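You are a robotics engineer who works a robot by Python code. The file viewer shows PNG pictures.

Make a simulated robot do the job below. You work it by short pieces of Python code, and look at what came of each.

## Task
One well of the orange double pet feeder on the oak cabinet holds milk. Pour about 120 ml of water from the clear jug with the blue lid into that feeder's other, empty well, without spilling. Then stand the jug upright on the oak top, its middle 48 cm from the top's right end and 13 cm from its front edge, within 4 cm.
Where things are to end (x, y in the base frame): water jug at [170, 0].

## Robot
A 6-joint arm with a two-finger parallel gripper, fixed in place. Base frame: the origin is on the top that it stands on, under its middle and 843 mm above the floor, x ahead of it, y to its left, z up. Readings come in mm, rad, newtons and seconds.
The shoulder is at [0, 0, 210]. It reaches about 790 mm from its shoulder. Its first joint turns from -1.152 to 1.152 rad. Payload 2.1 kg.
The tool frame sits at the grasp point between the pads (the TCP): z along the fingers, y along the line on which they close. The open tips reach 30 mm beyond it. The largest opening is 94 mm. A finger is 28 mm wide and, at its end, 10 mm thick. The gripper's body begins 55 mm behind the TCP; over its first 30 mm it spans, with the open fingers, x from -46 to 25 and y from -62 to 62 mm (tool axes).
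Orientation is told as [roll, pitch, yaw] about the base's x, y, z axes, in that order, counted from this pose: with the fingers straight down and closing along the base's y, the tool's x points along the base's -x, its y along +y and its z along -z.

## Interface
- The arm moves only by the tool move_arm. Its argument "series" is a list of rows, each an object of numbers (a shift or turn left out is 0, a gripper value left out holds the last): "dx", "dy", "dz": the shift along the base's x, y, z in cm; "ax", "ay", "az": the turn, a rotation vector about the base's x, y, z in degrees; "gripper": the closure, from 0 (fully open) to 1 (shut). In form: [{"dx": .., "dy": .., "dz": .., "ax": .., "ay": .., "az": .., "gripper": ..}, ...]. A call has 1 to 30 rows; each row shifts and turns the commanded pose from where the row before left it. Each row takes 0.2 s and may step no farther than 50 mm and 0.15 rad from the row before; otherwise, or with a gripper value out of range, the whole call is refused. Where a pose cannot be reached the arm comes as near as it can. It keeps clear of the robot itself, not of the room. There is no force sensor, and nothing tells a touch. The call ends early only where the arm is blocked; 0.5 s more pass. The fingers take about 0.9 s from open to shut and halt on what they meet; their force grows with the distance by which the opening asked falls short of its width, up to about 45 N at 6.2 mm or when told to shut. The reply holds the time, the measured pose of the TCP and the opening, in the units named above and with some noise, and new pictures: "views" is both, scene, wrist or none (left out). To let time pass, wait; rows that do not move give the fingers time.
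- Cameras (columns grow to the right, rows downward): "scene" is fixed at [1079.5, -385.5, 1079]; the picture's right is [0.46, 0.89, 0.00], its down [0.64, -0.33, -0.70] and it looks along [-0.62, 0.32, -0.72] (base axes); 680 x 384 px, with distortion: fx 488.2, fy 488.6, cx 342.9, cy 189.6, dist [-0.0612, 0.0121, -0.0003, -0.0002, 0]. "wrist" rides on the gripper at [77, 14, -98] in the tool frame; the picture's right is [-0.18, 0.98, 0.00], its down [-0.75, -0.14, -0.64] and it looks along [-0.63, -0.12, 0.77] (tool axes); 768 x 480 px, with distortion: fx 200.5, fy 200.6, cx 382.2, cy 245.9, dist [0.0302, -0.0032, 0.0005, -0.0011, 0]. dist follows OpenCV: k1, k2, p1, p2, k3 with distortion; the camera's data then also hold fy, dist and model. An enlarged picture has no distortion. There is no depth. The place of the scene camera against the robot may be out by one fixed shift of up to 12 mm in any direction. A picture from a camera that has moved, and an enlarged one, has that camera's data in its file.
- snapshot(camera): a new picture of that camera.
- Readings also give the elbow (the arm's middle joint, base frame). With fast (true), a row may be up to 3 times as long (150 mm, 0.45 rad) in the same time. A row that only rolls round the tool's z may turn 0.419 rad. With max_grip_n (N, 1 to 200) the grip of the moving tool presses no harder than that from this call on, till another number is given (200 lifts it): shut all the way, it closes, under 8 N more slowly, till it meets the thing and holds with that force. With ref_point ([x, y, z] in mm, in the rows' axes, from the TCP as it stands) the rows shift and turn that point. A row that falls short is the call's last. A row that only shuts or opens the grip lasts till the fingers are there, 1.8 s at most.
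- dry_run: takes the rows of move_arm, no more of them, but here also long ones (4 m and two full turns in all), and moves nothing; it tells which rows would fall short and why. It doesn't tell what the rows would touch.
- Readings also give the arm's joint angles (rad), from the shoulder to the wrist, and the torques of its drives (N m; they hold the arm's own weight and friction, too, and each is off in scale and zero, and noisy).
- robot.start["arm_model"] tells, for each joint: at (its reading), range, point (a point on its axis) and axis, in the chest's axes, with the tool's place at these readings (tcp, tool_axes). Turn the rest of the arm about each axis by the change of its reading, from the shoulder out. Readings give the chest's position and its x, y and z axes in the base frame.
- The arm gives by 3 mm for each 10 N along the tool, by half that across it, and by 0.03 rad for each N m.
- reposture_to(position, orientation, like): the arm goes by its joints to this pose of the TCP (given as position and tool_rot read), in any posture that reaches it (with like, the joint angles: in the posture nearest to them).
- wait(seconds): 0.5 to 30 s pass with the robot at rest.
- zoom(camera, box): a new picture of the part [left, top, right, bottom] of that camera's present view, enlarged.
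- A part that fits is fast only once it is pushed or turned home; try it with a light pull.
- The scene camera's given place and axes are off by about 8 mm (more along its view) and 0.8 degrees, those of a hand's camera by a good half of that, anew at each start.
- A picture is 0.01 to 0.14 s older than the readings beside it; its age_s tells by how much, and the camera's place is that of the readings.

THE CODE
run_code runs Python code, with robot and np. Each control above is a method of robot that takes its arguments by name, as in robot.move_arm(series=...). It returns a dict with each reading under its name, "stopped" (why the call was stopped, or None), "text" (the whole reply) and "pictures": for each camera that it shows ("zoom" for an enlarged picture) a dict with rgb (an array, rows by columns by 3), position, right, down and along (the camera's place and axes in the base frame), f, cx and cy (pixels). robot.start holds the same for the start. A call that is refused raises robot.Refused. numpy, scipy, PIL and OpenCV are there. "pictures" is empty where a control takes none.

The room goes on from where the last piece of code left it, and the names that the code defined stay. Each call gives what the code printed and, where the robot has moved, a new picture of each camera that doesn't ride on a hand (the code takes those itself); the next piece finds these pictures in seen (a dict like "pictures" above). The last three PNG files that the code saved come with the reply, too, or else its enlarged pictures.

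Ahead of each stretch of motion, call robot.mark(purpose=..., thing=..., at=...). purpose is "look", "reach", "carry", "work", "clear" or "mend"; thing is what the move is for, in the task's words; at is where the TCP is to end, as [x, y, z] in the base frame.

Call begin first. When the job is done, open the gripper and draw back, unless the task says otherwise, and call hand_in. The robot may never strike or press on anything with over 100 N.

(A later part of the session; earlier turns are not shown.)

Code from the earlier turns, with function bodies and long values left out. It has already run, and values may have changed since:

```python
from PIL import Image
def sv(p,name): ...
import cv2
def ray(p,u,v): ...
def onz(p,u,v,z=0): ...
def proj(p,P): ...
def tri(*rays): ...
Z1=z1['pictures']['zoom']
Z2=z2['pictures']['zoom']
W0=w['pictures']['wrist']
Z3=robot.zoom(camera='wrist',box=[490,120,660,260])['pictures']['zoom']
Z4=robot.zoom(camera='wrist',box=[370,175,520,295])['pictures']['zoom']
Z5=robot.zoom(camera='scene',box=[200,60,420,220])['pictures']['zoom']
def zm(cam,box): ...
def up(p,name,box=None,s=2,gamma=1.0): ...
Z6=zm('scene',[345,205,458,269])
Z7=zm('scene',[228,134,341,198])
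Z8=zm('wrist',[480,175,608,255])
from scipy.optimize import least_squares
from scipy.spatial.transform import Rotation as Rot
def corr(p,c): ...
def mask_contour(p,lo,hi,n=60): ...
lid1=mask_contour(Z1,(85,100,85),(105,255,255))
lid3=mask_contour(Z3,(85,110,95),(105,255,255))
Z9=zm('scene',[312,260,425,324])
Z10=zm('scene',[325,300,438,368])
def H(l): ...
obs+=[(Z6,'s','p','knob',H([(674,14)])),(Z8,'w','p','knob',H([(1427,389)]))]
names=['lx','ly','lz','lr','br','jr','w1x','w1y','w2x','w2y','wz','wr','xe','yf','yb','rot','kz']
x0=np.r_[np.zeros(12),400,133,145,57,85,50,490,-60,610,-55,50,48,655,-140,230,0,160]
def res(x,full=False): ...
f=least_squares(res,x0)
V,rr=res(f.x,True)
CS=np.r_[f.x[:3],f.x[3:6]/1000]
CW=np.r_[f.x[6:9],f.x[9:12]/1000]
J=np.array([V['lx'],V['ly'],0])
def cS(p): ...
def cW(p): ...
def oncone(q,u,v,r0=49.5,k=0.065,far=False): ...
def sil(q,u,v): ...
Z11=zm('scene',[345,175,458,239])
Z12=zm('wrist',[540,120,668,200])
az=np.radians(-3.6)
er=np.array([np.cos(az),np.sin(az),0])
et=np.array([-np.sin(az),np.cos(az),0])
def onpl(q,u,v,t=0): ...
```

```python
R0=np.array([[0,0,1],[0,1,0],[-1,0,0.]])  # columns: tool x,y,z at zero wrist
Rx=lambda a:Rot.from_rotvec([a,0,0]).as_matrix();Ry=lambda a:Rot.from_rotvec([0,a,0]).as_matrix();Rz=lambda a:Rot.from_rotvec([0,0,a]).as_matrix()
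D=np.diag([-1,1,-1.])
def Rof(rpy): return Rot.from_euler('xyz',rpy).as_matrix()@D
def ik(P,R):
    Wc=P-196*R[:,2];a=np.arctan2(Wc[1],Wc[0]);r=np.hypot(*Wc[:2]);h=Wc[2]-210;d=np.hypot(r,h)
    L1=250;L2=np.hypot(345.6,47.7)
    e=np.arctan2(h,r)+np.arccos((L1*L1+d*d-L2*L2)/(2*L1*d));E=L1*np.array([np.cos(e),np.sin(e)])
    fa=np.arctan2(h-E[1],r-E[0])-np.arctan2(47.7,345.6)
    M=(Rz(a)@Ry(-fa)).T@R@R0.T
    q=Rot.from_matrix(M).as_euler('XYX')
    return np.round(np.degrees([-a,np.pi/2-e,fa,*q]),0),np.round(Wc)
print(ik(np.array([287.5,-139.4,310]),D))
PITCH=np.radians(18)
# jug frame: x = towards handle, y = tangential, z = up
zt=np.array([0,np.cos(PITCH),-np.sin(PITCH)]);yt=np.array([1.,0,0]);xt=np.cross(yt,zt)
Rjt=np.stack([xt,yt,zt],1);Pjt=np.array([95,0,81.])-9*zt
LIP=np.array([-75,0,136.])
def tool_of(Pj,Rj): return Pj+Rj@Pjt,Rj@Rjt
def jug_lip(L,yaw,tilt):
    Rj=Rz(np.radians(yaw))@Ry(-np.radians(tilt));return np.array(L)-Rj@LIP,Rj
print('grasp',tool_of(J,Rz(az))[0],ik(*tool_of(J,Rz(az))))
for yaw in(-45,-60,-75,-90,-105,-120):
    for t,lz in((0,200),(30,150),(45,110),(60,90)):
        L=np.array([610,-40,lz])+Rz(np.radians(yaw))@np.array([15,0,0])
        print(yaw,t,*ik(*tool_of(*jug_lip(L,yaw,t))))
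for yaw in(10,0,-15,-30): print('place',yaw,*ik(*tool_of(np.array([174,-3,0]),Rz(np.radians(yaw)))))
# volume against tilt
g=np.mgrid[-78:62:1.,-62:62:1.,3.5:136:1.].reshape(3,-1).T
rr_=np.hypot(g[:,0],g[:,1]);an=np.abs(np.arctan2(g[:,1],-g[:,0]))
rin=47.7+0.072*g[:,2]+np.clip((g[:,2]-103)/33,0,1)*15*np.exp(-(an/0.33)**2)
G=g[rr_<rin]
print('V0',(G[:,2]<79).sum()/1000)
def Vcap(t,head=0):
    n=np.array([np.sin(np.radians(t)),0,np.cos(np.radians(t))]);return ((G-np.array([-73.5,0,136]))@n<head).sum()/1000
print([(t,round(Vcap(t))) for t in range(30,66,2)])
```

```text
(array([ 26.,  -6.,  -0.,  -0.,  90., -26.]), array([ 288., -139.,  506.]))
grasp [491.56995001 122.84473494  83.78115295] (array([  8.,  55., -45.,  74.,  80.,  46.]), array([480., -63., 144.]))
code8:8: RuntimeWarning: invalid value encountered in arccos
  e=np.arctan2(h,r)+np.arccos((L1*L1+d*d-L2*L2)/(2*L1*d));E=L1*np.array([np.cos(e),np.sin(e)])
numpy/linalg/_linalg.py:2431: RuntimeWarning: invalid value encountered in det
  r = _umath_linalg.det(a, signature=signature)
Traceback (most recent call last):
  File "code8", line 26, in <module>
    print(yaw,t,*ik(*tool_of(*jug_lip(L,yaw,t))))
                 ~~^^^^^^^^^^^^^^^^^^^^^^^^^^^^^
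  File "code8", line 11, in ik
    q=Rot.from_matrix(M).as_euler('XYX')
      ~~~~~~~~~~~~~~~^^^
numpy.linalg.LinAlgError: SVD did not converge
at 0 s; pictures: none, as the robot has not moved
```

```python
_ik=ik
def ik(P,R):
    Wc=P-196*R[:,2]
    if np.linalg.norm(Wc-[0,0,210])>597: return 'far',np.round(Wc)
    return _ik(P,R)
for yaw in(-60,-75,-90,-105,-120,-135):
    for t,lz in((0,200),(30,150),(45,110),(60,90)):
        L=np.array([610,-40,lz])+Rz(np.radians(yaw))@np.array([15,0,0])
        print(yaw,t,*ik(*tool_of(*jug_lip(L,yaw,t))))
for yaw in(10,0,-15,-30): print('place',yaw,*ik(*tool_of(np.array([174,-3,0]),Rz(np.radians(yaw)))))
g=np.mgrid[-78:62:1.,-62:62:1.,3.5:136:1.].reshape(3,-1).T
rr_=np.hypot(g[:,0],g[:,1]);an=np.abs(np.arctan2(g[:,1],-g[:,0]))
rin=47.7+0.072*g[:,2]+np.clip((g[:,2]-103)/33,0,1)*15*np.exp(-(an/0.33)**2)
G=g[rr_<rin]
print('V0',(G[:,2]<79).sum()/1000)
def Vcap(t,head=0):
    n=np.array([-np.sin(np.radians(t))*-1,0,np.cos(np.radians(t))]);return ((G-np.array([-73.5,0,136]))@n<head).sum()/1000
print([(t,round(Vcap(t))) for t in range(30,66,2)])
```

```text
-60 0 far [ 534. -298.  208.]
-60 30 [ 28.  75. -14.  81.  47.  55.] [ 520. -274.  242.]
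-60 45 [ 26.  64. -22.  95.  42.  25.] [ 506. -249.  236.]
-60 60 [ 24.  55. -27. 109.  40.  -3.] [ 488. -218.  241.]
-75 0 [ 30.  60. -29.  95.  42.  66.] [ 470. -269.  208.]
-75 30 [ 28.  52. -28. 106.  34.  30.] [ 463. -243.  242.]
-75 45 [ 25.  48. -32. 121.  32.   2.] [ 455. -215.  236.]
-75 60 [ 22.  42. -34. 137.  32. -27.] [ 446. -180.  241.]
-90 0 [ 28.  44. -39. 122.  32.  43.] [ 415. -225.  208.]
-90 30 [ 26.  38. -36. 141.  25.   1.] [ 415. -198.  242.]
-90 45 [ 22.  36. -38. 160.  27. -30.] [ 415. -169.  236.]
-90 60 [ 18.  33. -39. 176.  30. -58.] [ 415. -133.  241.]
-105 0 [ 24.  32. -45. 161.  29.  14.] [ 374. -168.  208.]
-105 30 [  20.   27.  -41. -172.   26.  -38.] [ 381. -142.  242.]
-105 45 [  16.   28.  -42. -158.   31.  -63.] [ 388. -114.  236.]
-105 60 [  11.   27.  -41. -146.   37.  -86.] [398. -79. 241.]
-120 0 [  16.   24.  -49. -156.   33.  -16.] [ 349. -103.  208.]
-120 30 [  12.   20.  -43. -132.   36.  -65.] [362. -79. 242.]
-120 45 [   8.   23.  -44. -125.   43.  -84.] [377. -54. 236.]
-120 60 [   3.   25.  -42. -119.   50. -102.] [395. -23. 241.]
-135 0 [   6.   20.  -50. -121.   45.  -35.] [341. -33. 208.]
-135 30 [   2.   18.  -44. -106.   52.  -77.] [360. -14. 242.]
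-135 45 [  -1.   23.  -44. -103.   59.  -93.] [381.   6. 236.]
-135 60 [  -5.   28.  -41. -100.   66. -110.] [407.  32. 241.]
place 10 [ 31.  33. -60.  46.  92.  22.] [ 301. -179.  144.]
place 0 [ 36.  31. -61.  50.  90.  23.] [ 269. -198.  144.]
place -15 [ 45.  26. -64.  56.  86.  22.] [ 215. -216.  144.]
place -30 [ 54.  21. -67.  61.  82.  21.] [ 159. -219.  144.]
V0 613.2
[(30, 757), (32, 726), (34, 693), (36, 659), (38, 624), (40, 587), (42, 549), (44, 508), (46, 466), (48, 421), (50, 376), (52, 331), (54, 288), (56, 247), (58, 210), (60, 174), (62, 142), (64, 113)]
at 0 s; pictures: none, as the robot has not moved
```

```python
cmdP=np.array([287.3,-139.4,310.]);cmdR=D.copy()
def rows_of(poses,P=None,R=None,grip=None):
    P=cmdP if P is None else P;R=cmdR if R is None else R;rows=[]
    for i,(p,r) in enumerate(poses):
        d=(p-P)/10;a=np.degrees(Rot.from_matrix(r@R.T).as_rotvec())
        row=dict(dx=d[0],dy=d[1],dz=d[2],ax=a[0],ay=a[1],az=a[2]);row={k:float(round(v,4)) for k,v in row.items()}
        if grip is not None and grip[i] is not None: row['gripper']=float(grip[i])
        rows.append(row);P,R=p,r
    return rows
def stats(rows): return len(rows),round(max(np.linalg.norm([r['dx'],r['dy'],r['dz']]) for r in rows)*10,1),round(max(np.linalg.norm([r['ax'],r['ay'],r['az']]) for r in rows),2)
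def go(poses,grip=None,**kw):
    global cmdP,cmdR
    r=robot.move_arm(series=rows_of(poses,grip=grip),**kw)
    cmdP,cmdR=poses[-1][0].copy(),poses[-1][1].copy()
    print(r['text']);print('err',np.round(np.array(r['position'])-cmdP,1),np.round(np.degrees(Rot.from_matrix(Rof(r['tool_rot'])@cmdR.T).as_rotvec()),2))
    return r
def slerp(Ra,Rb,s): return Rot.from_rotvec(s*Rot.from_matrix(Rb@Ra.T).as_rotvec()).as_matrix()@Ra
ease=lambda s:0.5-0.5*np.cos(np.pi*s)
Pg,Rg=tool_of(J,Rz(az));Ppre=Pg-50*Rg[:,2]
N=22;W_a=cmdP-196*cmdR[:,2];W_b=Ppre-196*Rg[:,2];ap=[]
for i in range(1,N+1):
    s=ease(i/N);R=slerp(cmdR,Rg,s)
    ss=np.array([1-(1-s)**1.5,s,s**1.15]);Wc=W_a+(W_b-W_a)*ss
    ap.append((Wc+196*R[:,2],R))
def tool_pts(opening=30):
    pts=[]
    for sy in(-1,1):
        for x in(-14,14):
            pts+=[(x,sy*opening/2,30),(x,sy*(opening/2+10),30),(x,sy*(opening/2+20),-5),(x,sy*(opening/2+20),-55)]
        for x in(-25,25): pts+=[(x,sy*52,-55),(x,sy*52,-100)]
        pts+=[(-46,sy*18,-55),(-46,sy*18,-90)]
    for a in np.arange(0,6.28,0.5):
        for z in(-105,-150,-196,-235): pts.append((45*np.cos(a),45*np.sin(a),z))
    return np.array(pts,float)
for p,R in ap[::2]+ap[-1:]:
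    X=p+tool_pts()@R.T
    dj=np.hypot(np.maximum(np.hypot(X[:,0]-J[0],X[:,1]-J[1])-64,0),np.maximum(X[:,2]-165,0)).min()
    print(np.round(p),ik(p,R)[0],'zmin',round(X[:,2].min()),'jug',round(dj))
print(stats(rows_of(ap)))
print(robot.dry_run(series=rows_of(ap+[(Pg,Rg)]))['text'])
WELL=np.array([610,-40,0.]);YAW=-80
def pour_pose(t,lz,back=17): return jug_lip(WELL+Rz(np.radians(YAW))@np.array([back,0,0])+[0,0,lz],YAW,t)
seq=[(Pg,Rg),tool_of(J+[0,0,80],Rz(az)),tool_of(np.array([470,0,80]),Rz(np.radians(-40))),tool_of(*pour_pose(0,216)),tool_of(*pour_pose(30,130)),tool_of(*pour_pose(48,92)),tool_of(*pour_pose(0,216)),tool_of(np.array([174,-3,60]),Rz(np.radians(-15))),tool_of(np.array([174,-3,0]),Rz(np.radians(-15)))]
print(robot.dry_run(series=rows_of(seq))['text'])
```

```text
[ 288. -138.  309.] [ 26.  -6.  -0.   0.  90. -25.] zmin 279 jug 234
[ 292. -129.  301.] [ 25.  -4.  -2.   1.  91. -21.] zmin 269 jug 221
[ 300. -110.  282.] [ 23.  -0.  -5.   5.  93. -13.] zmin 248 jug 193
[315. -82. 256.] [ 21.   6. -11.  10.  94.  -3.] zmin 219 jug 154
[335. -48. 227.] [ 19.  13. -17.  19.  95.   8.] zmin 188 jug 106
[363. -11. 198.] [ 17.  22. -23.  29.  93.  19.] zmin 159 jug 55
[396.  22. 170.] [ 16.  31. -29.  40.  91.  29.] zmin 134 jug 12
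[429.  47. 146.] [ 14.  39. -34.  51.  89.  36.] zmin 114 jug 0
[458.  63. 125.] [ 14.  46. -38.  60.  87.  42.] zmin 97 jug 0
[478.  72. 109.] [ 13.  51. -41.  67.  86.  45.] zmin 84 jug 0
[487.  75. 100.] [ 13.  54. -42.  70.  85.  47.] zmin 74 jug 9
[489.  75.  99.] [ 13.  54. -42.  70.  85.  47.] zmin 72 jug 10
(22, np.float64(27.4), np.float64(8.02))
every row is in reach
would fall short: row 8, 9 (row 8: joint 5 at its end (1 is at the shoulder); short by 19.0 mm and 0.052 rad; no clear posture reaches the last pose from here; it does with the tool turned by [-0.244, 0.07, 0.0] rad about the base axes)
at 0 s; pictures: scene
```

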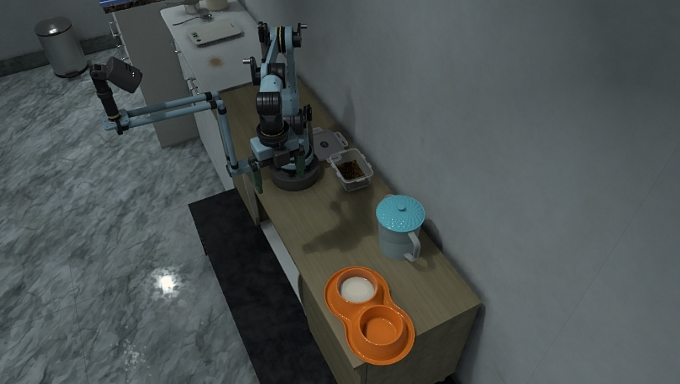

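```python
def bez(pts,s):
    pts=[np.array(p,float) for p in pts]
    while len(pts)>1: pts=[(1-s)*a+s*b for a,b in zip(pts,pts[1:])]
    return pts[0]
N=22;ap=[]
for i in range(1,N+1):
    s=ease(i/N);R=slerp(cmdR,Rg,s)
    ap.append((bez([cmdP,[380,-110,260],Ppre-85*Rg[:,2]+[0,0,25],Ppre],s),R))
for p,R in ap[::2]+ap[-1:]:
    X=p+tool_pts()@R.T
    dj=np.hypot(np.maximum(np.hypot(X[:,0]-J[0],X[:,1]-J[1])-64,0),np.maximum(X[:,2]-165,0)).min()
    print(np.round(p),*ik(p,R),'zmin',round(X[:,2].min()),'jug',round(dj))
print(stats(rows_of(ap)))
print(robot.dry_run(series=rows_of(ap+[(Pg,Rg)]))['text'])
Pj0=pour_pose(0,216)[0];print(Pj0)
ret=[]
for s in np.linspace(0.1,1,10):
    ret.append(tool_of(bez([Pj0,[420,-90,90],[174,-3,110],[174,-3,0]],s),Rz(np.radians(YAW+(-12-YAW)*min(1,s*1.25)))))
    print(np.round(ret[-1][0]),*ik(*ret[-1]))
print(robot.dry_run(series=rows_of(seq[:7]+ret))['text'])
```

```text
[ 289. -139.  309.] [ 26.  -6.  -0.   0.  90. -25.] [ 290. -140.  505.] zmin 279 jug 234
[ 300. -135.  303.] [ 25.  -2.  -2.   1.  92. -21.] [ 308. -144.  498.] zmin 271 jug 224
[ 322. -125.  289.] [ 24.   6.  -4.   5.  95. -14.] [ 342. -151.  482.] zmin 255 jug 204
[ 352. -108.  268.] [22. 16. -7. 10. 98. -4.] [ 386. -159.  454.] zmin 231 jug 174
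[386. -83. 239.] [ 21.  27. -11.  18. 100.   8.] [ 431. -165.  411.] zmin 200 jug 133
[421. -51. 205.] [ 19.  37. -16.  28. 101.  21.] [ 468. -165.  358.] zmin 167 jug 92
[450. -16. 172.] [ 18.  45. -22.  39.  98.  32.] [ 491. -159.  300.] zmin 136 jug 64
[471.  17. 142.] [ 16.  50. -29.  50.  94.  39.] [ 498. -147.  246.] zmin 110 jug 40
[483.  45. 120.] [ 15.  53. -35.  59.  90.  44.] [ 493. -132.  203.] zmin 92 jug 20
[487.  64. 107.] [ 14.  54. -39.  66.  87.  46.] [ 484. -119.  175.] zmin 82 jug 12
[488.  74. 100.] [ 13.  54. -42.  70.  85.  47.] [ 478. -112.  161.] zmin 73 jug 10
[489.  75.  99.] [ 13.  54. -42.  70.  85.  47.] [ 477. -111.  160.] zmin 72 jug 10
(22, np.float64(29.2), np.float64(8.02))
every row is in reach
[ 625.97563235 -130.60231328   80.        ]
[ 585. -210.  167.] [ 33.  45. -35.  96.  49.  59.] [ 409. -269.  228.]
[ 535. -190.  170.] [ 37.  39. -38.  91.  58.  56.] [ 369. -275.  230.]
[ 486. -167.  172.] [ 40.  34. -40.  85.  67.  53.] [ 334. -276.  232.]
[ 438. -142.  172.] [ 42.  29. -42.  79.  75.  50.] [ 304. -272.  232.]
[ 393. -116.  169.] [ 43.  25. -44.  73.  82.  46.] [ 279. -264.  229.]
[353. -90. 162.] [ 44.  22. -47.  67.  87.  42.] [ 262. -253.  223.]
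[319. -64. 151.] [ 43.  21. -50.  61.  90.  37.] [ 253. -239.  212.]
[292. -40. 135.] [ 41.  21. -53.  56.  92.  32.] [ 254. -223.  196.]
[272. -34. 113.] [ 43.  22. -58.  55.  90.  27.] [ 233. -216.  174.]
[265. -31.  84.] [ 43.  27. -64.  54.  87.  22.] [ 226. -213.  144.]
would fall short: row 15, 16, 17 (row 15: joint 5 at its end (1 is at the shoulder); short by 16.0 mm and 0.07 rad; no clear posture reaches the last pose from here; it does with the tool turned by [-0.262, 0.052, 0.0] rad about the base axes)
at 0 s; pictures: scene
```

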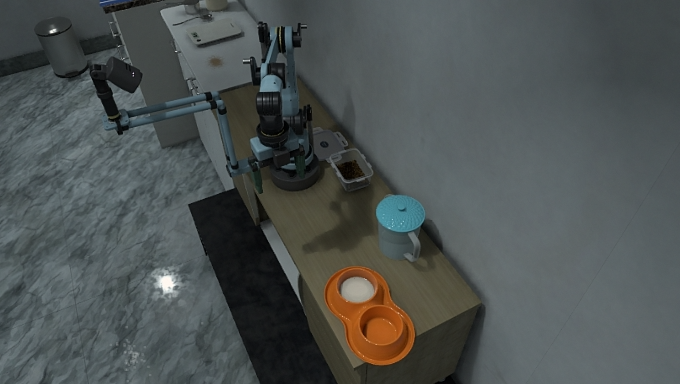

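```python
def grip_R(lean):
    l=np.radians(lean);z=np.array([-np.sin(l),0,-np.cos(l)]);y=np.array([0,1.,0]);return np.stack([np.cross(y,z),y,z],1)
Rjt=grip_R(20);Pjt=np.array([94.5,0,86.])
Pg,Rg=tool_of(J,Rz(az));print(Pg,ik(Pg,Rg))
# jug surface and feeder height map for clearance
th=np.linspace(0,2*np.pi,48,endpoint=False)
JS=np.array([((49.5+0.072*z)*np.cos(a),(49.5+0.072*z)*np.sin(a),z) for z in np.linspace(0,136,35) for a in th]+[(r*np.cos(a),r*np.sin(a),0) for r in(0,15,30,42) for a in th]+[(-57-(z-103)/33*18,0,z) for z in range(103,137,3)]+[(r,0,25+(r-51)*0.45-5) for r in range(51,100,6)])
FS=[]
for c in((489.7,-38.1),(610.1,-40)):
    for r,z in((50,51),(53,51),(58,40),(64,27),(70,14),(78,14),(85,14)):
        FS+=[(c[0]+r*np.cos(a),c[1]+r*np.sin(a),z) for a in np.linspace(0,6.283,90)]
FS=np.array(FS)
from scipy.spatial import cKDTree
FT=cKDTree(FS)
def clear(Pj,Rj):
    X=Pj+JS@Rj.T;on=(X[:,1]>-140)&(X[:,0]<658)
    return round(FT.query(X)[0].min()),round(X[on,2].min()) if on.any() else None
for YAW in(-110,-120,-130,-140):
    print('YAW',YAW)
    ss=[]
    for t,lz in((0,205),(20,145),(35,110),(39,102),(45,95),(49,92)):
        pj=pour_pose(t,lz);p=tool_of(*pj);ss.append(p);print(t,*ik(*p),round(np.linalg.norm(p[0]-196*p[1][:,2]-[0,0,210])),clear(*pj))
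    print(robot.dry_run(series=rows_of([(Pg,Rg),tool_of(np.array([420,30,70]),Rz(np.radians(-50)))]+ss+[ss[0],tool_of(np.array([174,-3,50]),Rz(np.radians(-60))),tool_of(np.array([174,-3,0]),Rz(np.radians(-60)))]))['text'])
for y in(-30,-60,-75,-90): print(y,ik(*tool_of(np.array([174,-3,0]),Rz(np.radians(y)))))
```

```text
[491.60839264 131.41874861  86.        ] (array([-13.,  65., -15.,   6.,  94.,  16.]), array([559., 127., 270.]))
YAW -110
0 far [ 523. -278.  339.] 607 (18, 69)
20 far [ 544. -222.  352.] 604 (12, 26)
35 far [ 564. -166.  356.] 606 (24, 23)
39 far [ 570. -149.  355.] 607 (24, 28)
45 far [ 579. -124.  357.] 611 (25, 36)
49 far [ 586. -107.  359.] 614 (27, 44)
would fall short: row 3, 4, 5, 6, 7, 8, 9 (row 3: the arm is stretched; short by 25.0 mm and 0.14 rad; another posture of the arm reaches the last pose)
YAW -120
0 [ 28.  53. -11.  20.  79.  88.] [ 483. -260.  339.] 564 (18, 69)
20 [22. 55. -8.  0. 82. 98.] [ 513. -207.  352.] 572 (12, 26)
35 [ 16.  60.  -4. -15.  89. 105.] [ 543. -156.  356.] 583 (16, 13)
39 [ 14.  63.  -3. -18.  92. 106.] [ 552. -141.  355.] 588 (18, 15)
45 [ 12.  69.   2. -24.  99. 106.] [ 565. -117.  357.] 596 (25, 27)
49 far [ 575. -101.  359.] 602 (27, 35)
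would fall short: row 8 (row 8: the arm is stretched; short by 8.0 mm and 0.052 rad; another posture of the arm reaches the last pose)
YAW -130
0 [ 28.  40. -18.  21.  69.  95.] [ 447. -234.  339.] 521 (18, 69)
20 [ 21.  44. -14.   0.  76. 109.] [ 486. -188.  352.] 540 (2, 26)
35 [ 15.  51. -10. -14.  87. 116.] [ 524. -142.  356.] 562 (3, 13)
39 [ 14.  54.  -8. -17.  90. 118.] [ 535. -129.  355.] 569 (3, 12)
45 [ 11.  59.  -5. -22.  97. 118.] [ 553. -108.  357.] 582 (10, 17)
49 [  9.  65.  -1. -25. 103. 118.] [564. -94. 359.] 591 (16, 23)
every row is in reach
YAW -140
0 [ 26.  30. -22.  21.  61. 105.] [ 416. -203.  339.] 480 (18, 69)
20 [ 20.  36. -18.  -0.  72. 120.] [ 462. -164.  352.] 510 (1, 26)
35 [ 14.  45. -13. -12.  86. 128.] [ 508. -126.  356.] 543 (1, 13)
39 [ 12.  48. -12. -15.  90. 129.] [ 521. -115.  355.] 553 (1, 12)
45 [ 10.  54.  -8. -19.  98. 130.] [542. -97. 357.] 570 (1, 17)
49 [  9.  59.  -5. -22. 104. 129.] [556. -86. 359.] 582 (1, 22)
every row is in reach
-30 (array([ 15.,   7., -40.,   5.,  69.,  12.]), array([314., -84., 270.]))
-60 (array([ 29.,  -0., -41.,  11.,  67.,  25.]), array([ 255., -143.,  270.]))
-75 (array([ 36.,  -6., -41.,  14.,  66.,  31.]), array([ 216., -159.,  270.]))
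-90 (array([ 43., -13., -40.,  16.,  65.,  38.]), array([ 174., -165.,  270.]))
at 0 s; pictures: scene
```

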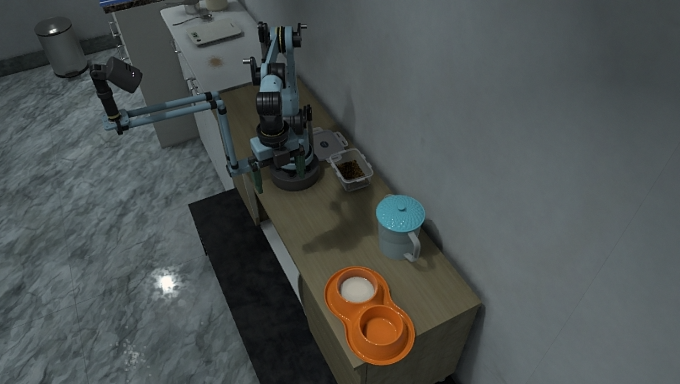

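```python
Rpre=Rz(az)@grip_R(9);Ppre=J+Rz(az)@np.array([98,0,168.])
N=14;ap=[]
for i in range(1,N+1):
    s=ease(i/N);ap.append((bez([cmdP,[400,-80,290],[492,90,240],Ppre],s),slerp(cmdR,Rpre,s)))
for p,R in ap[::2]+ap[-1:]:
    X=p+tool_pts(50)@R.T
    dj=np.hypot(np.maximum(np.hypot(X[:,0]-J[0],X[:,1]-J[1])-64,0),np.maximum(X[:,2]-165,0)).min()
    print(np.round(p),*ik(p,R),'zmin',round(X[:,2].min()),'ymax',round(X[:,1].max()),'jug',round(dj))
print(stats(rows_of(ap)))
dr=robot.dry_run(series=rows_of(ap+[(Pg,Rg)]))['text'];print(dr)
if 'every row is in reach' in dr:
    robot.mark(purpose='reach',thing='clear jug with the blue lid',at=[float(v) for v in np.round(Pg)])
    r=go(ap,grip=[0.5*min(1,(i+1)/10) for i in range(N)],views='both')
    W1=r['pictures']['wrist'];up(W1,'w.png',s=2,gamma=0.8)
```

```text
[ 292. -137.  309.] [ 25.  -5.  -0.  -0.  90. -25.] [ 292. -137.  505.] zmin 279 ymax -85 jug 224
[ 323. -116.  302.] [ 20.   0.  -2.  -0.  89. -19.] [ 327. -116.  498.] zmin 272 ymax -64 jug 195
[376. -68. 286.] [10. 10. -4. -0. 89. -9.] [385. -68. 482.] zmin 255 ymax -15 jug 140
[432.   3. 258.] [-0. 23. -5.  0. 89.  2.] [448.   2. 454.] zmin 227 ymax 55 jug 75
[473.  71. 224.] [-8. 37. -6.  1. 90. 11.] [495.  69. 418.] zmin 192 ymax 123 jug 31
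[491. 113. 191.] [-12.  47.  -7.   2.  90.  15.] [518. 112. 385.] zmin 159 ymax 166 jug 13
[495. 130. 171.] [-14.  50.  -9.   3.  90.  17.] [525. 128. 364.] zmin 139 ymax 182 jug 19
[495. 131. 168.] [-14.  50.  -9.   3.  89.  17.] [526. 129. 362.] zmin 136 ymax 184 jug 19
(14, np.float64(48.0), np.float64(1.08))
every row is in reach
clock: 3.1
position: [495.0, 132.3, 168.9]
tool_rot: [-0.002, 0.157, -0.063]
width: 46.6
joint angles: [-0.244, 0.871, 0.0, 1.606, 0.045, 1.721, 0.311]
joint torques: [0.12, -10.27, -0.1, -7.22, 0.07, 0.15, 0.02]
elbow: [188.0, 45.4, 370.2]
joints allow a turn about the tool's z of: [2.618, -3.316]
chest position: [0.3, 0.6, 210.0]
chest axes: [[1.0, 0.0, 0.0], [0.0, 1.0, 0.0], [0.0, 0.0, 1.0]]
err [-0.1  1.1  0.9] [-0.11  0.    0.01]
at 3 s; pictures: scene, w.png
```

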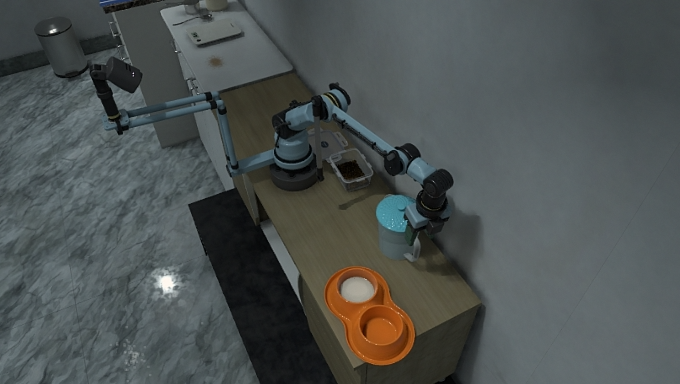

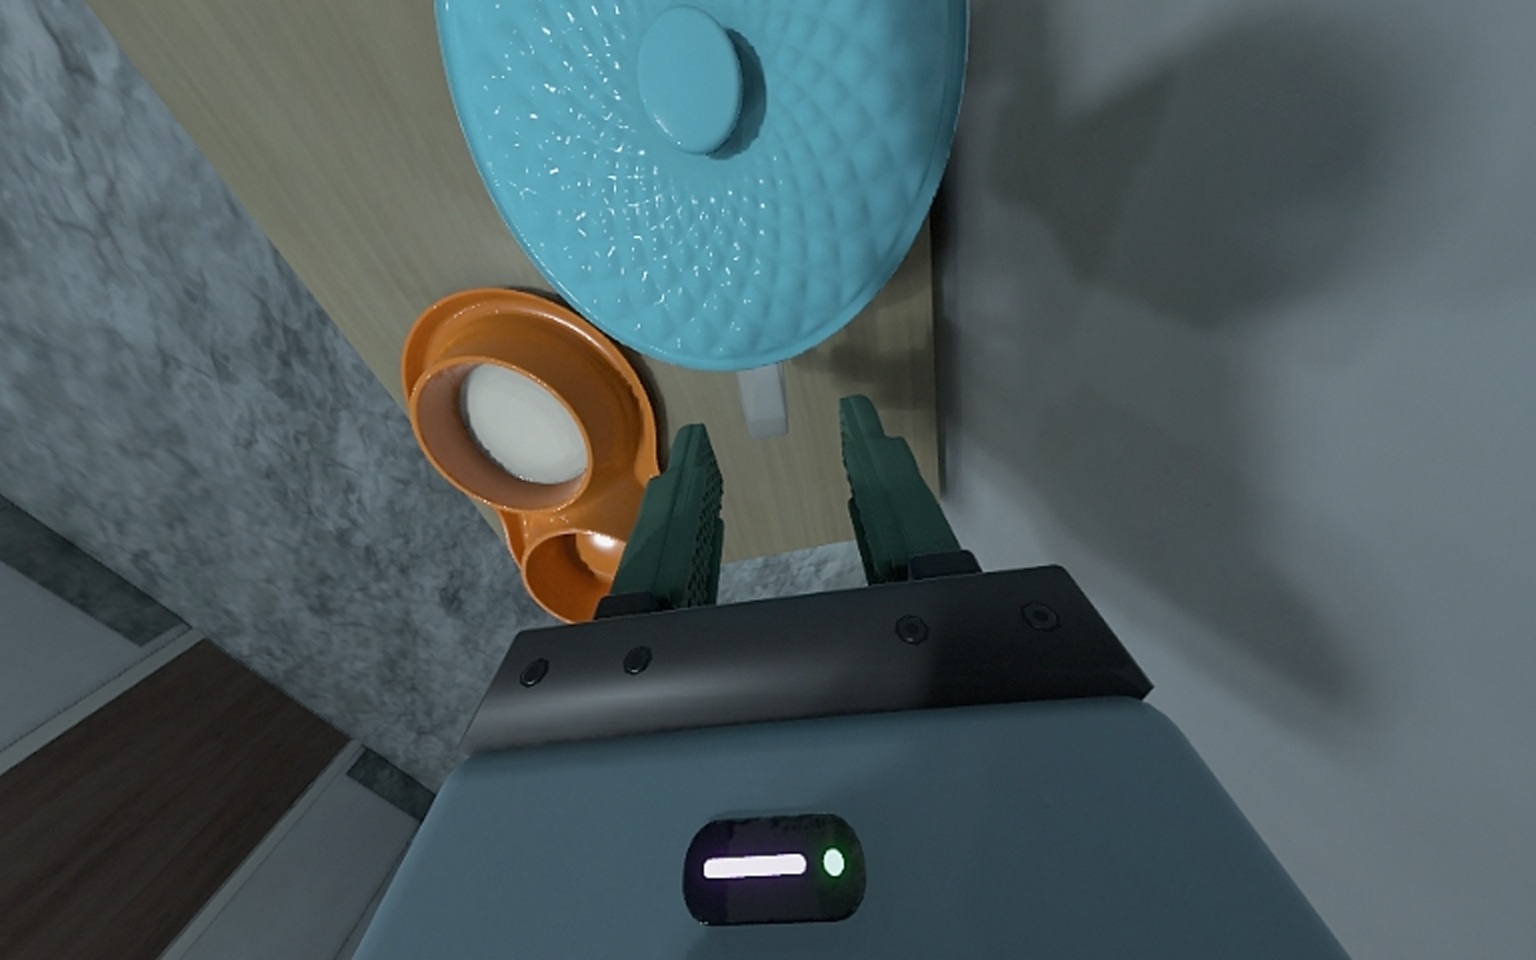

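```python
R_w1=Rof(r['tool_rot']);P_w1=np.array(r['position']);tq_empty=r['joint torques']
A1=zm('wrist',[330,160,458,240]);up(A1,'a1.png',s=2,gamma=0.8)
A2=zm('wrist',[190,130,350,320]);up(A2,'a2.png',s=2,gamma=0.8)
A3=zm('scene',[360,200,473,264]);up(A3,'a3.png',s=2,gamma=0.75)
A4=zm('wrist',[200,0,504,190])
```

```text
at 3 s; pictures: a1.png, a2.png, a3.png
```

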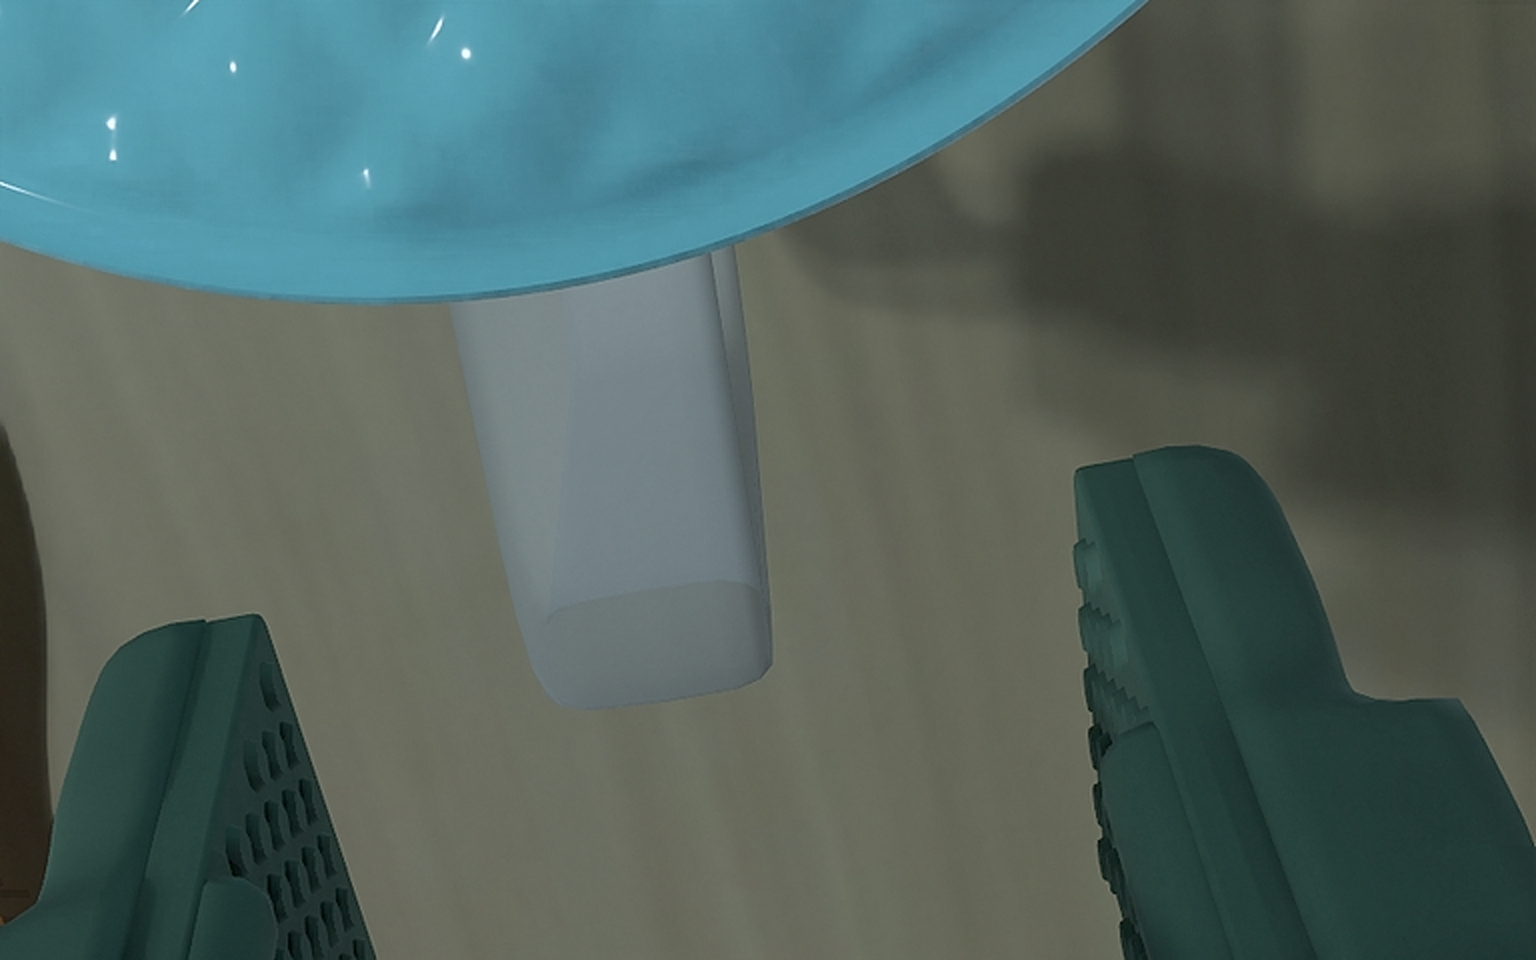

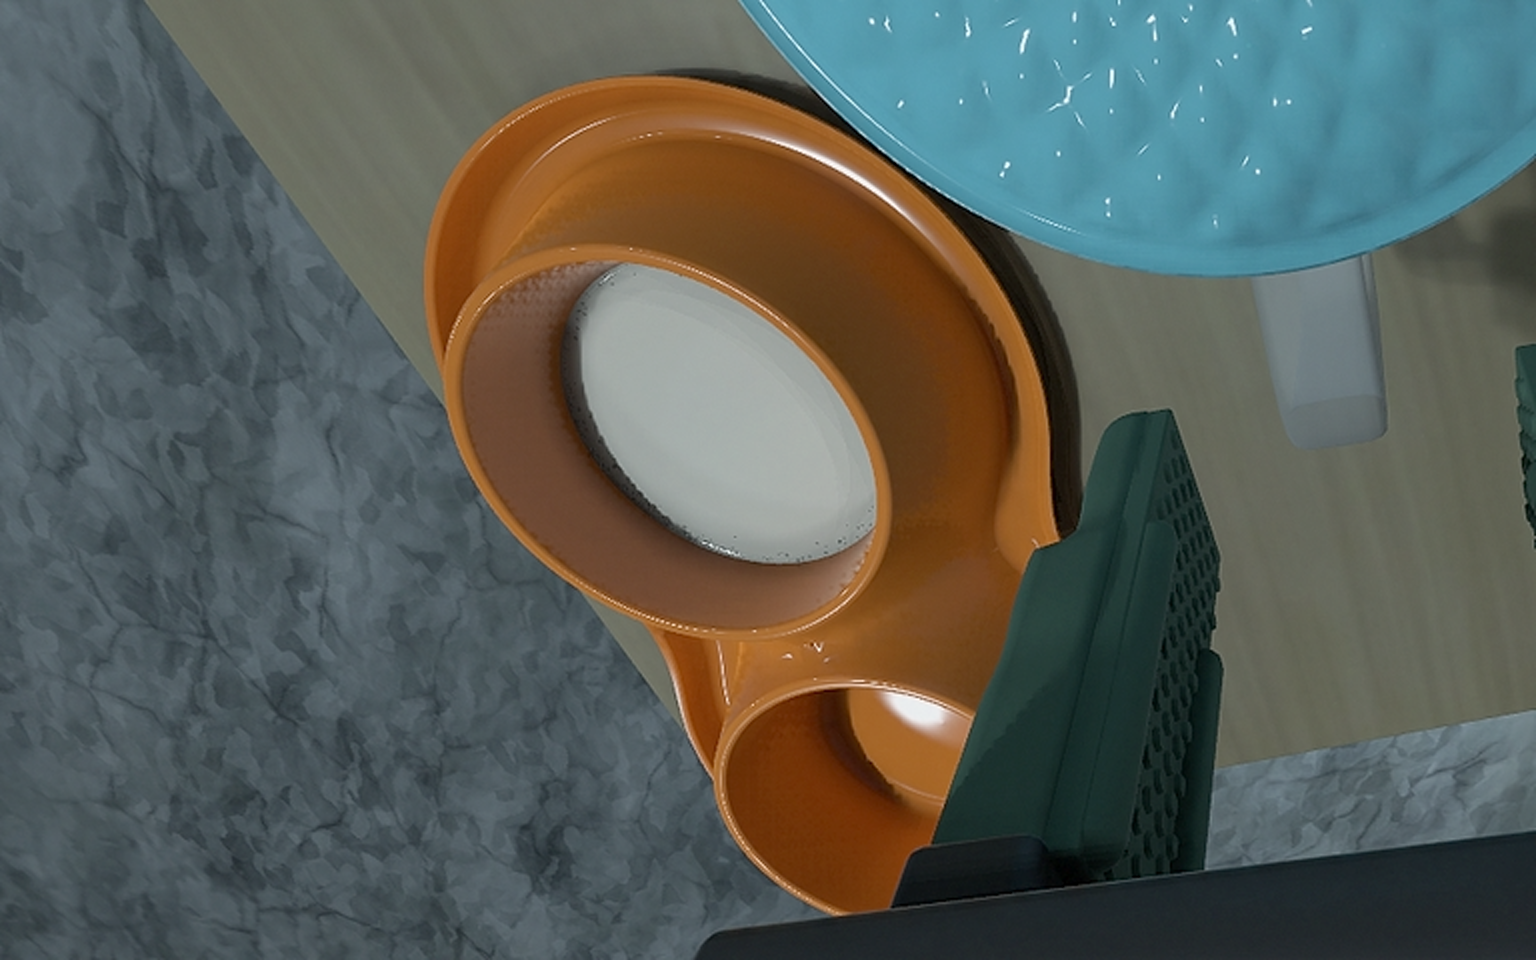

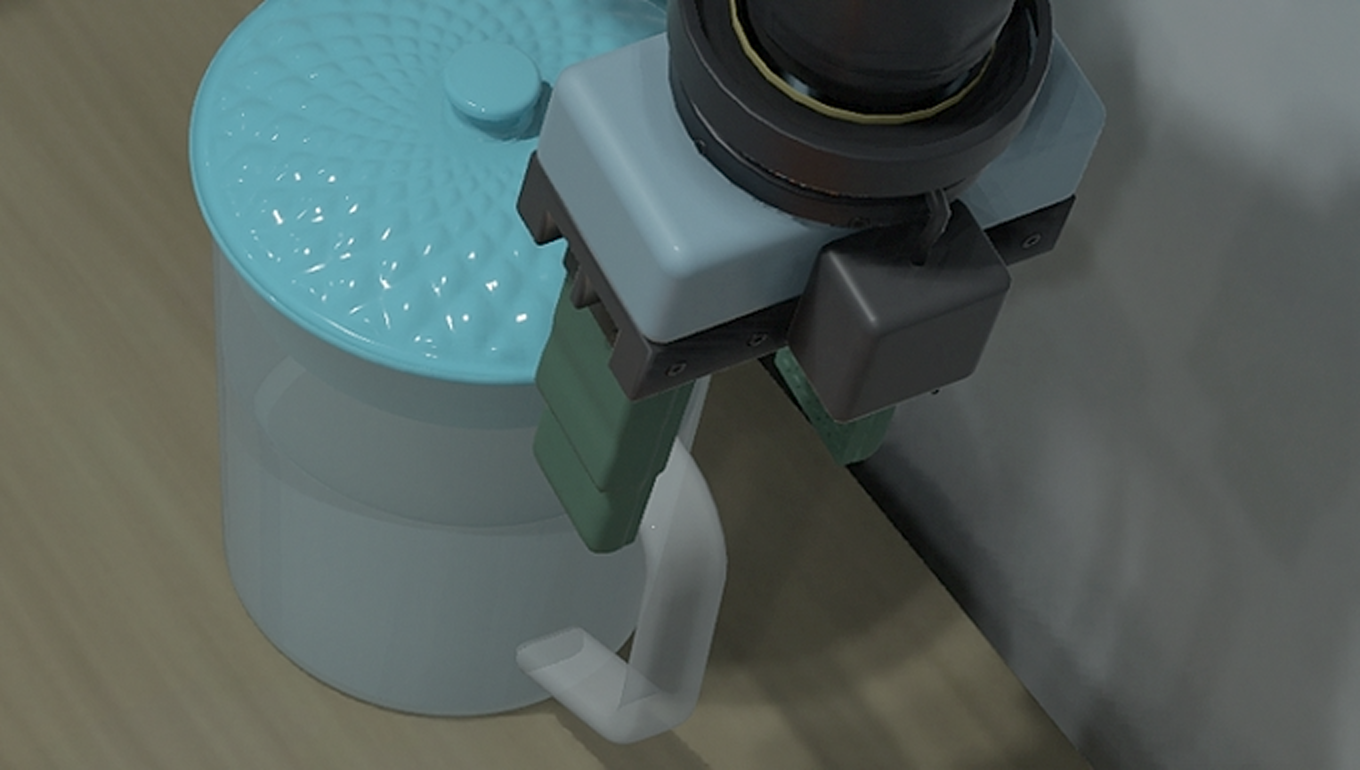

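```python
lid4=mask_contour(A4,(85,110,95),(105,255,255),n=90);lid4=lid4[(lid4[:,1]>6)&(lid4[:,0]>4)&(lid4[:,0]<763)]
obs2=[(A4,'v','c','lid',lid4),
(A2,'v','c','w1',H([(600,244),(500,266),(445,370),(470,480),(560,577),(740,640),(850,604),(892,505),(855,385),(740,282)])),
(A2,'v','c','w2',H([(855,679),(770,694),(714,775),(745,852),(825,913),(960,703)])),
(A2,'v','l','front',H([(146,2),(430,380),(620,645)])),
(W1,'v','l','back',H([(930,230),(938,490)])),
(A2,'v','e','end',H([(1225,768),(1530,711)])),(Z10,'s','e','end',H([(1075,407),(1355,260)])),
(W1,'v','p','knob',H([(691,80)]))]
def cwt(c,R): return np.r_[R@c[:3],R@c[3:6]]
def res2(x,full=False):
    cs=np.r_[x[:3],x[3:6]/1000];ct=np.r_[x[6:9],x[9:12]/1000];v=dict(zip(names,x[12:29]));r=[];rr={}
    cams={'s':cs,'w':cwt(ct,D)+np.r_[x[29:32],x[32:35]/1000],'v':cwt(ct,R_w1)+np.r_[x[35:38],x[38:41]/1000]}
    C={'lid':(v['lx'],v['ly'],v['lz'],v['lr']),'base':(0,0,0,v['br']),'jb':(v['lx'],v['ly'],1.5,v['jr']),'w1':(v['w1x'],v['w1y'],v['wz'],v['wr']),'w2':(v['w2x'],v['w2y'],v['wz'],v['wr'])}
    a=v['rot']/1000;ex=np.array([np.cos(a),np.sin(a),0]);ey=np.array([-np.sin(a),np.cos(a),0])
    P={'c1':v['xe']*ex+v['yf']*ey,'c2':v['xe']*ex+v['yb']*ey,'knob':np.array([v['lx'],v['ly'],v['kz']])}
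    for p,cam,kind,nm,pts in obs+obs2:
        q=corr(p,cams[cam]);e=[]
        for u,vv in pts:
            if kind=='c':
                c=C[nm];X=onz(q,u,vv,c[2]);e.append((np.hypot(X[0]-c[0],X[1]-c[1])-c[3])*(0.5 if nm=='lid' else 1))
            elif kind=='l':
                X=onz(q,u,vv,0);e.append((X@ey-(v['yf'] if nm=='front' else v['yb']))*0.7)
            elif kind=='e':
                X=onz(q,u,vv,0);e.append((X@ex-v['xe'])*0.7)
            else:
                X=onz(q,u,vv,P[nm][2]);e+=list((X-P[nm])[:2])
        r+=[t/0.7 for t in e];rr[(cam,nm,len(rr))]=float(np.round(np.sqrt(np.mean(np.square(e))),2))
    # pad corners: equal x, y=+-w/2, z=30
    q=corr(A1,cwt(ct,R_w1));T=[]
    for u,vv in H([(260,614),(1074,470)]):
        o,d=ray(q,u,vv);o=R_w1.T@(o-P_w1);d=R_w1.T@d;T.append(o+d*(30-o[2])/d[2])
    r+=[(T[0][1]+T[1][1])/2/0.7,(T[0][0]-T[1][0])/0.5,((T[0][0]+T[1][0])/2-13)/2]
    r+=list(x[:3]/8)+list(x[3:6]/9)+list(x[6:9]/2.7)+list(x[9:12]/5)+list(x[29:32]/0.6)+list(x[32:35]/1.5)+list(x[35:38]/0.6)+list(x[38:41]/1.5)
    return (v,rr,cams,T) if full else np.array(r)
f2=least_squares(res2,np.r_[f.x,np.zeros(12)]);print(np.round(f2.x[:12],1),np.round(f2.x[29:],1));V,rr,cams,T=res2(f2.x,True);print({k:float(round(a,1)) for k,a in V.items()});print(rr,T)
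CS=cams['s'];CW=cams['w'];CV=cams['v'];CT=np.r_[f2.x[6:9],f2.x[9:12]/1000];J=np.array([V['lx'],V['ly'],0])
for pt,z in zip(H([(451,305),(713,255),(500,545),(760,560),(570,708),(760,680)]),(121,121,120,120,110,110)):
    X=onz(corr(A1,CV),*pt,z)-J;print(round(X@er,1),round(X@et,1))
print('scene -y side',[onpl(cS(Z6),*pt,t=-8.5) for pt in H([(751,348),(827,480),(829,510),(818,580),(807,608),(699,600),(790,680)])])
print('scene +y side',[onpl(cS(Z6),*pt,t=8.5) for pt in H([(822,320),(893,440),(906,500),(893,580),(878,650)])])
print('wrist -y side',[onpl(cW(Z8),*pt,t=-8.5) for pt in H([(530,490),(552,580),(640,685),(735,785),(780,809)])])
```

```text
[-7.6  7.8  6.8 -5.9  4.7 -9.2  5.4 -2.4 -2.2 -5.3  3.5 10.8] [ 0.5 -0.3 -1.3 -1.2 -2.  -0.  -0.5  0.3  1.5  1.7  2.3 -1.3]
{'lx': 397.5, 'ly': 134.3, 'lz': 138.5, 'lr': 62.9, 'br': 78.0, 'jr': 49.0, 'w1x': 488.0, 'w1y': -41.7, 'w2x': 608.8, 'w2y': -44.6, 'wz': 50.7, 'wr': 52.9, 'xe': 653.7, 'yf': -138.1, 'yb': 233.8, 'rot': -3.7, 'kz': 163.4}
{('s', 'lid', 0): 0.26, ('w', 'lid', 1): 0.33, ('s', 'base', 2): 0.56, ('s', 'jb', 3): 0.2, ('w', 'jb', 4): 0.48, ('s', 'w1', 5): 0.31, ('s', 'w2', 6): 0.37, ('w', 'w1', 7): 0.45, ('w', 'w2', 8): 0.47, ('s', 'c1', 9): 0.87, ('w', 'c1', 10): 0.37, ('s', 'c2', 11): 1.33, ('w', 'c2', 12): 1.46, ('s', 'front', 13): 0.58, ('s', 'front', 14): 1.61, ('s', 'front', 15): 1.12, ('w', 'front', 16): 0.34, ('w', 'front', 17): 0.25, ('s', 'back', 18): 0.74, ('w', 'back', 19): 0.23, ('w', 'back', 20): 0.07, ('s', 'knob', 21): 0.7, ('w', 'knob', 22): 0.67, ('v', 'lid', 23): 1.53, ('v', 'w1', 24): 1.04, ('v', 'w2', 25): 0.67, ('v', 'front', 26): 0.66, ('v', 'back', 27): 1.6, ('v', 'end', 28): 0.57, ('s', 'end', 29): 0.33, ('v', 'knob', 30): 2.66} [array([ 13.33867262, -24.41331756,  30.        ]), array([13.19104281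, 24.70336639, 30.        ])]
67.8 -7.5
67.8 9.9
84.6 -8.0
89.0 9.5
101.5 -7.1
101.9 7.5
scene -y side [(np.float64(56.9), np.float64(120.3)), (np.float64(90.3), np.float64(114.3)), (np.float64(92.6), np.float64(106.8)), (np.float64(92.6), np.float64(82.5)), (np.float64(90.4), np.float64(69.8)), (np.float64(50.5), np.float64(23.6)), (np.float64(88.4), np.float64(41.2))]
scene +y side [(np.float64(57.1), np.float64(121.3)), (np.float64(87.9), np.float64(116.1)), (np.float64(95.7), np.float64(104.7)), (np.float64(96.0), np.float64(77.2)), (np.float64(95.1), np.float64(50.9))]
wrist -y side [(np.float64(87.9), np.float64(38.9)), (np.float64(98.3), np.float64(52.1)), (np.float64(100.4), np.float64(80.5)), (np.float64(100.6), np.float64(107.2)), (np.float64(97.6), np.float64(117.0))]
at 3 s; pictures: none, as the robot has not moved
```

```python
q=corr(A4,CV);e=np.array([np.hypot(*(onz(q,u,v,V['lz'])-J)[:2])-V['lr'] for u,v in lid4]);print(np.c_[lid4,np.round(e,1)].tolist())
im=np.asarray(A4['rgb']).astype('uint8').copy()
for u,v in lid4: cv2.circle(im,(int(u),int(v)),2,(255,0,0),-1)
for u,v in proj(q,[J+[V['lr']*np.cos(a),V['lr']*np.sin(a),V['lz']] for a in np.linspace(0,6.28,200)]): cv2.circle(im,(int(u),int(v)),1,(255,255,0),-1)
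Image.fromarray(im).save('o.png')
```

```text
[[55.0, 21.0, 0.1], [57.0, 42.0, 0.0], [60.0, 63.0, -0.1], [63.0, 84.0, -0.1], [68.0, 105.0, -0.4], [73.0, 126.0, -0.5], [78.0, 147.0, -0.4], [85.0, 168.0, -0.6], [93.0, 189.0, -0.8], [101.0, 210.0, -0.8], [110.0, 231.0, -0.8], [121.0, 252.0, -1.0], [132.0, 273.0, -0.9], [146.0, 294.0, -1.2], [160.0, 315.0, -1.1], [176.0, 336.0, -1.1], [195.0, 357.0, -1.1], [216.0, 377.0, -1.2], [237.0, 395.0, -1.1], [258.0, 410.0, -1.0], [279.0, 423.0, -0.8], [300.0, 433.0, -0.8], [321.0, 442.0, -0.5], [342.0, 448.0, -0.4], [363.0, 453.0, -0.1], [384.0, 456.0, 0.2], [405.0, 456.0, 0.3], [426.0, 456.0, 0.8], [447.0, 452.0, 0.8], [468.0, 447.0, 1.1], [489.0, 439.0, 1.2], [510.0, 431.0, 1.8], [531.0, 418.0, 1.8], [551.0, 405.0, 2.2], [572.0, 388.0, 2.6], [592.0, 367.0, 2.7], [598.0, 346.0, 0.6], [595.0, 329.0, -2.5], [609.0, 313.0, -1.7], [623.0, 292.0, -1.3], [627.0, 295.0, -0.1], [634.0, 302.0, 2.2], [648.0, 287.0, 3.5], [658.0, 267.0, 3.6], [667.0, 246.0, 3.7], [675.0, 225.0, 3.8], [665.0, 211.0, 0.8], [657.0, 232.0, 0.5], [654.0, 225.0, -0.6], [659.0, 204.0, -0.9], [653.0, 186.0, -3.1], [651.0, 166.0, -4.4], [649.0, 145.0, -5.5], [648.0, 124.0, -6.2], [644.0, 103.0, -7.3], [644.0, 83.0, -7.4], [641.0, 63.0, -7.9], [631.0, 44.0, -9.5], [631.0, 25.0, -9.1], [66.0, 10.0, -2.0]]
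at 3 s; pictures: o.png
```

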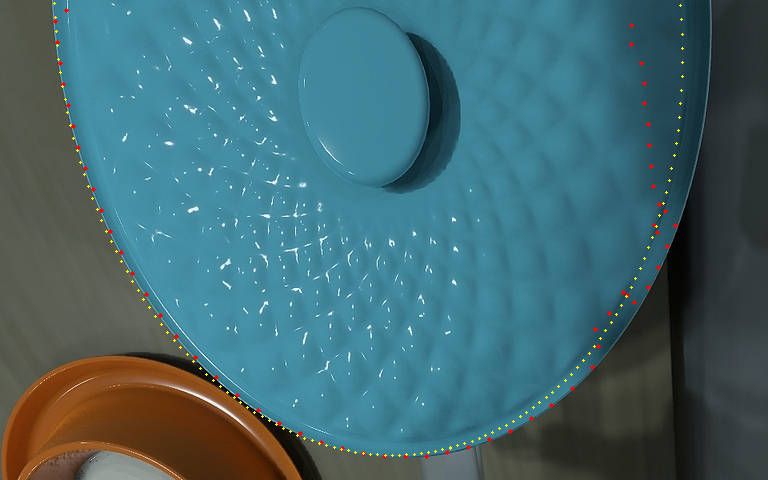

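```python
lid4b=np.r_[lid4[:36],[(648,287),(658,267),(667,246),(675,225),(691,175),(703,115),(710,50)]]
obs2[0]=(A4,'v','c','lid',lid4b)
f2=least_squares(res2,f2.x);print(np.round(f2.x[:12],1),np.round(f2.x[29:],1));V,rr,cams,T=res2(f2.x,True);print({k:float(round(a,1)) for k,a in V.items()});print(rr,T)
CS=cams['s'];CW=cams['w'];CV=cams['v'];CT=np.r_[f2.x[6:9],f2.x[9:12]/1000];J=np.array([V['lx'],V['ly'],0])
for pt,z in zip(H([(451,305),(713,255),(500,545),(760,560),(570,708),(760,680)]),(121,121,120,120,110,110)):
    X=onz(corr(A1,CV),*pt,z)-J;print(round(X@er,1),round(X@et,1))
fl=lambda L:[tuple(float(a) for a in t) for t in L]
print('scene -y side',fl([onpl(cS(Z6),*pt,t=-8.5) for pt in H([(751,348),(827,480),(829,510),(818,580),(807,608),(699,600),(790,680)])]))
print('scene +y side',fl([onpl(cS(Z6),*pt,t=8.5) for pt in H([(822,320),(893,440),(906,500),(893,580),(878,650)])]))
print('wrist -y side',fl([onpl(cW(Z8),*pt,t=-8.5) for pt in H([(530,490),(552,580),(640,685),(735,785),(780,809)])]))
```

```text
[ 1.  10.6  8.1 -5.8  7.5 -5.1  4.2 -3.1 -0.8 -6.3 -0.8  6.1] [ 0.3 -0.1 -0.1 -0.2 -0.5 -0.8 -0.4 -0.   0.3  0.8  0.3  0.1]
{'lx': 399.0, 'ly': 136.4, 'lz': 138.4, 'lr': 63.7, 'br': 78.2, 'jr': 49.3, 'w1x': 490.8, 'w1y': -40.2, 'w2x': 611.8, 'w2y': -42.6, 'wz': 50.6, 'wr': 53.0, 'xe': 656.7, 'yf': -138.2, 'yb': 234.1, 'rot': -0.4, 'kz': 163.2}
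{('s', 'lid', 0): 0.25, ('w', 'lid', 1): 0.18, ('s', 'base', 2): 0.56, ('s', 'jb', 3): 0.23, ('w', 'jb', 4): 0.38, ('s', 'w1', 5): 0.23, ('s', 'w2', 6): 0.31, ('w', 'w1', 7): 0.27, ('w', 'w2', 8): 0.46, ('s', 'c1', 9): 0.7, ('w', 'c1', 10): 0.37, ('s', 'c2', 11): 1.16, ('w', 'c2', 12): 0.61, ('s', 'front', 13): 0.47, ('s', 'front', 14): 1.78, ('s', 'front', 15): 1.0, ('w', 'front', 16): 0.37, ('w', 'front', 17): 0.13, ('s', 'back', 18): 0.9, ('w', 'back', 19): 0.3, ('w', 'back', 20): 0.01, ('s', 'knob', 21): 0.77, ('w', 'knob', 22): 0.63, ('v', 'lid', 23): 0.09, ('v', 'w1', 24): 0.57, ('v', 'w2', 25): 0.41, ('v', 'front', 26): 0.54, ('v', 'back', 27): 0.74, ('v', 'end', 28): 0.24, ('s', 'end', 29): 0.34, ('v', 'knob', 30): 0.4} [array([ 12.05125675, -24.32143715,  30.        ]), array([12.10421841, 24.37643416, 30.        ])]
68.1 -9.9
68.1 7.2
84.7 -10.4
88.9 6.9
101.5 -9.4
101.8 5.0
scene -y side [(57.3, 120.3), (91.0, 114.5), (93.3, 107.0), (93.2, 82.6), (90.9, 69.9), (50.6, 23.2), (88.8, 41.1)]
scene +y side [(57.5, 121.4), (88.6, 116.3), (96.4, 105.0), (96.6, 77.4), (95.6, 51.0)]
wrist -y side [(88.3, 39.1), (98.6, 52.3), (100.7, 80.8), (100.9, 107.5), (97.9, 117.3)]
at 3 s; pictures: none, as the robot has not moved
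```

```python
az=np.radians(-4.5);er=np.array([np.cos(az),np.sin(az),0]);et=np.array([-np.sin(az),np.cos(az),0])
Pjt=np.array([95.5,0,85.]);Rjt=grip_R(20);Pg,Rg=tool_of(J,Rz(az));Pg=Pg-np.array([0,0.5,0]);print(Pg)
N=7;ap=[(cmdP+(Pg-cmdP)*ease(i/N),slerp(cmdR,Rg,ease(i/N))) for i in range(1,N+1)]
print(stats(rows_of(ap)))
robot.mark(purpose='reach',thing='clear jug with the blue lid',at=[float(v) for v in np.round(Pg)])
r=go(ap+[(Pg,Rg)],grip=[0.5,0.5,0.52,0.56,0.6,0.64,0.66,1.0],views='both')
Pg_m=np.array(r['position']);Rg_m=Rof(r['tool_rot']);tq_g=r['joint torques']
W2=r['pictures']['wrist'];up(W2,'w.png',s=2,gamma=0.8)
B0=zm('scene',[360,200,473,264]);up(B0,'b0.png',s=2,gamma=0.75)
```

```text
[494.17844984 128.42492029  85.        ]
(7, np.float64(18.5), np.float64(2.46))
clock: 5.6
position: [494.1, 128.7, 85.0]
tool_rot: [-0.003, 0.347, -0.081]
width: 21.2
joint angles: [-0.216, 1.147, 0.0, 1.745, 0.103, 1.902, 0.316]
joint torques: [0.06, -10.68, -0.03, -7.11, 0.12, 0.51, -0.01]
elbow: [224.0, 48.1, 316.1]
joints allow a turn about the tool's z of: [2.618, -3.316]
chest position: [0.3, 0.6, 210.0]
chest axes: [[1.0, 0.0, 0.0], [0.0, 1.0, 0.0], [0.0, 0.0, 1.0]]
err [-0.1  0.3  0. ] [-0.17 -0.11 -0.08]
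at 6 s; pictures: scene, w.png, b0.png
```

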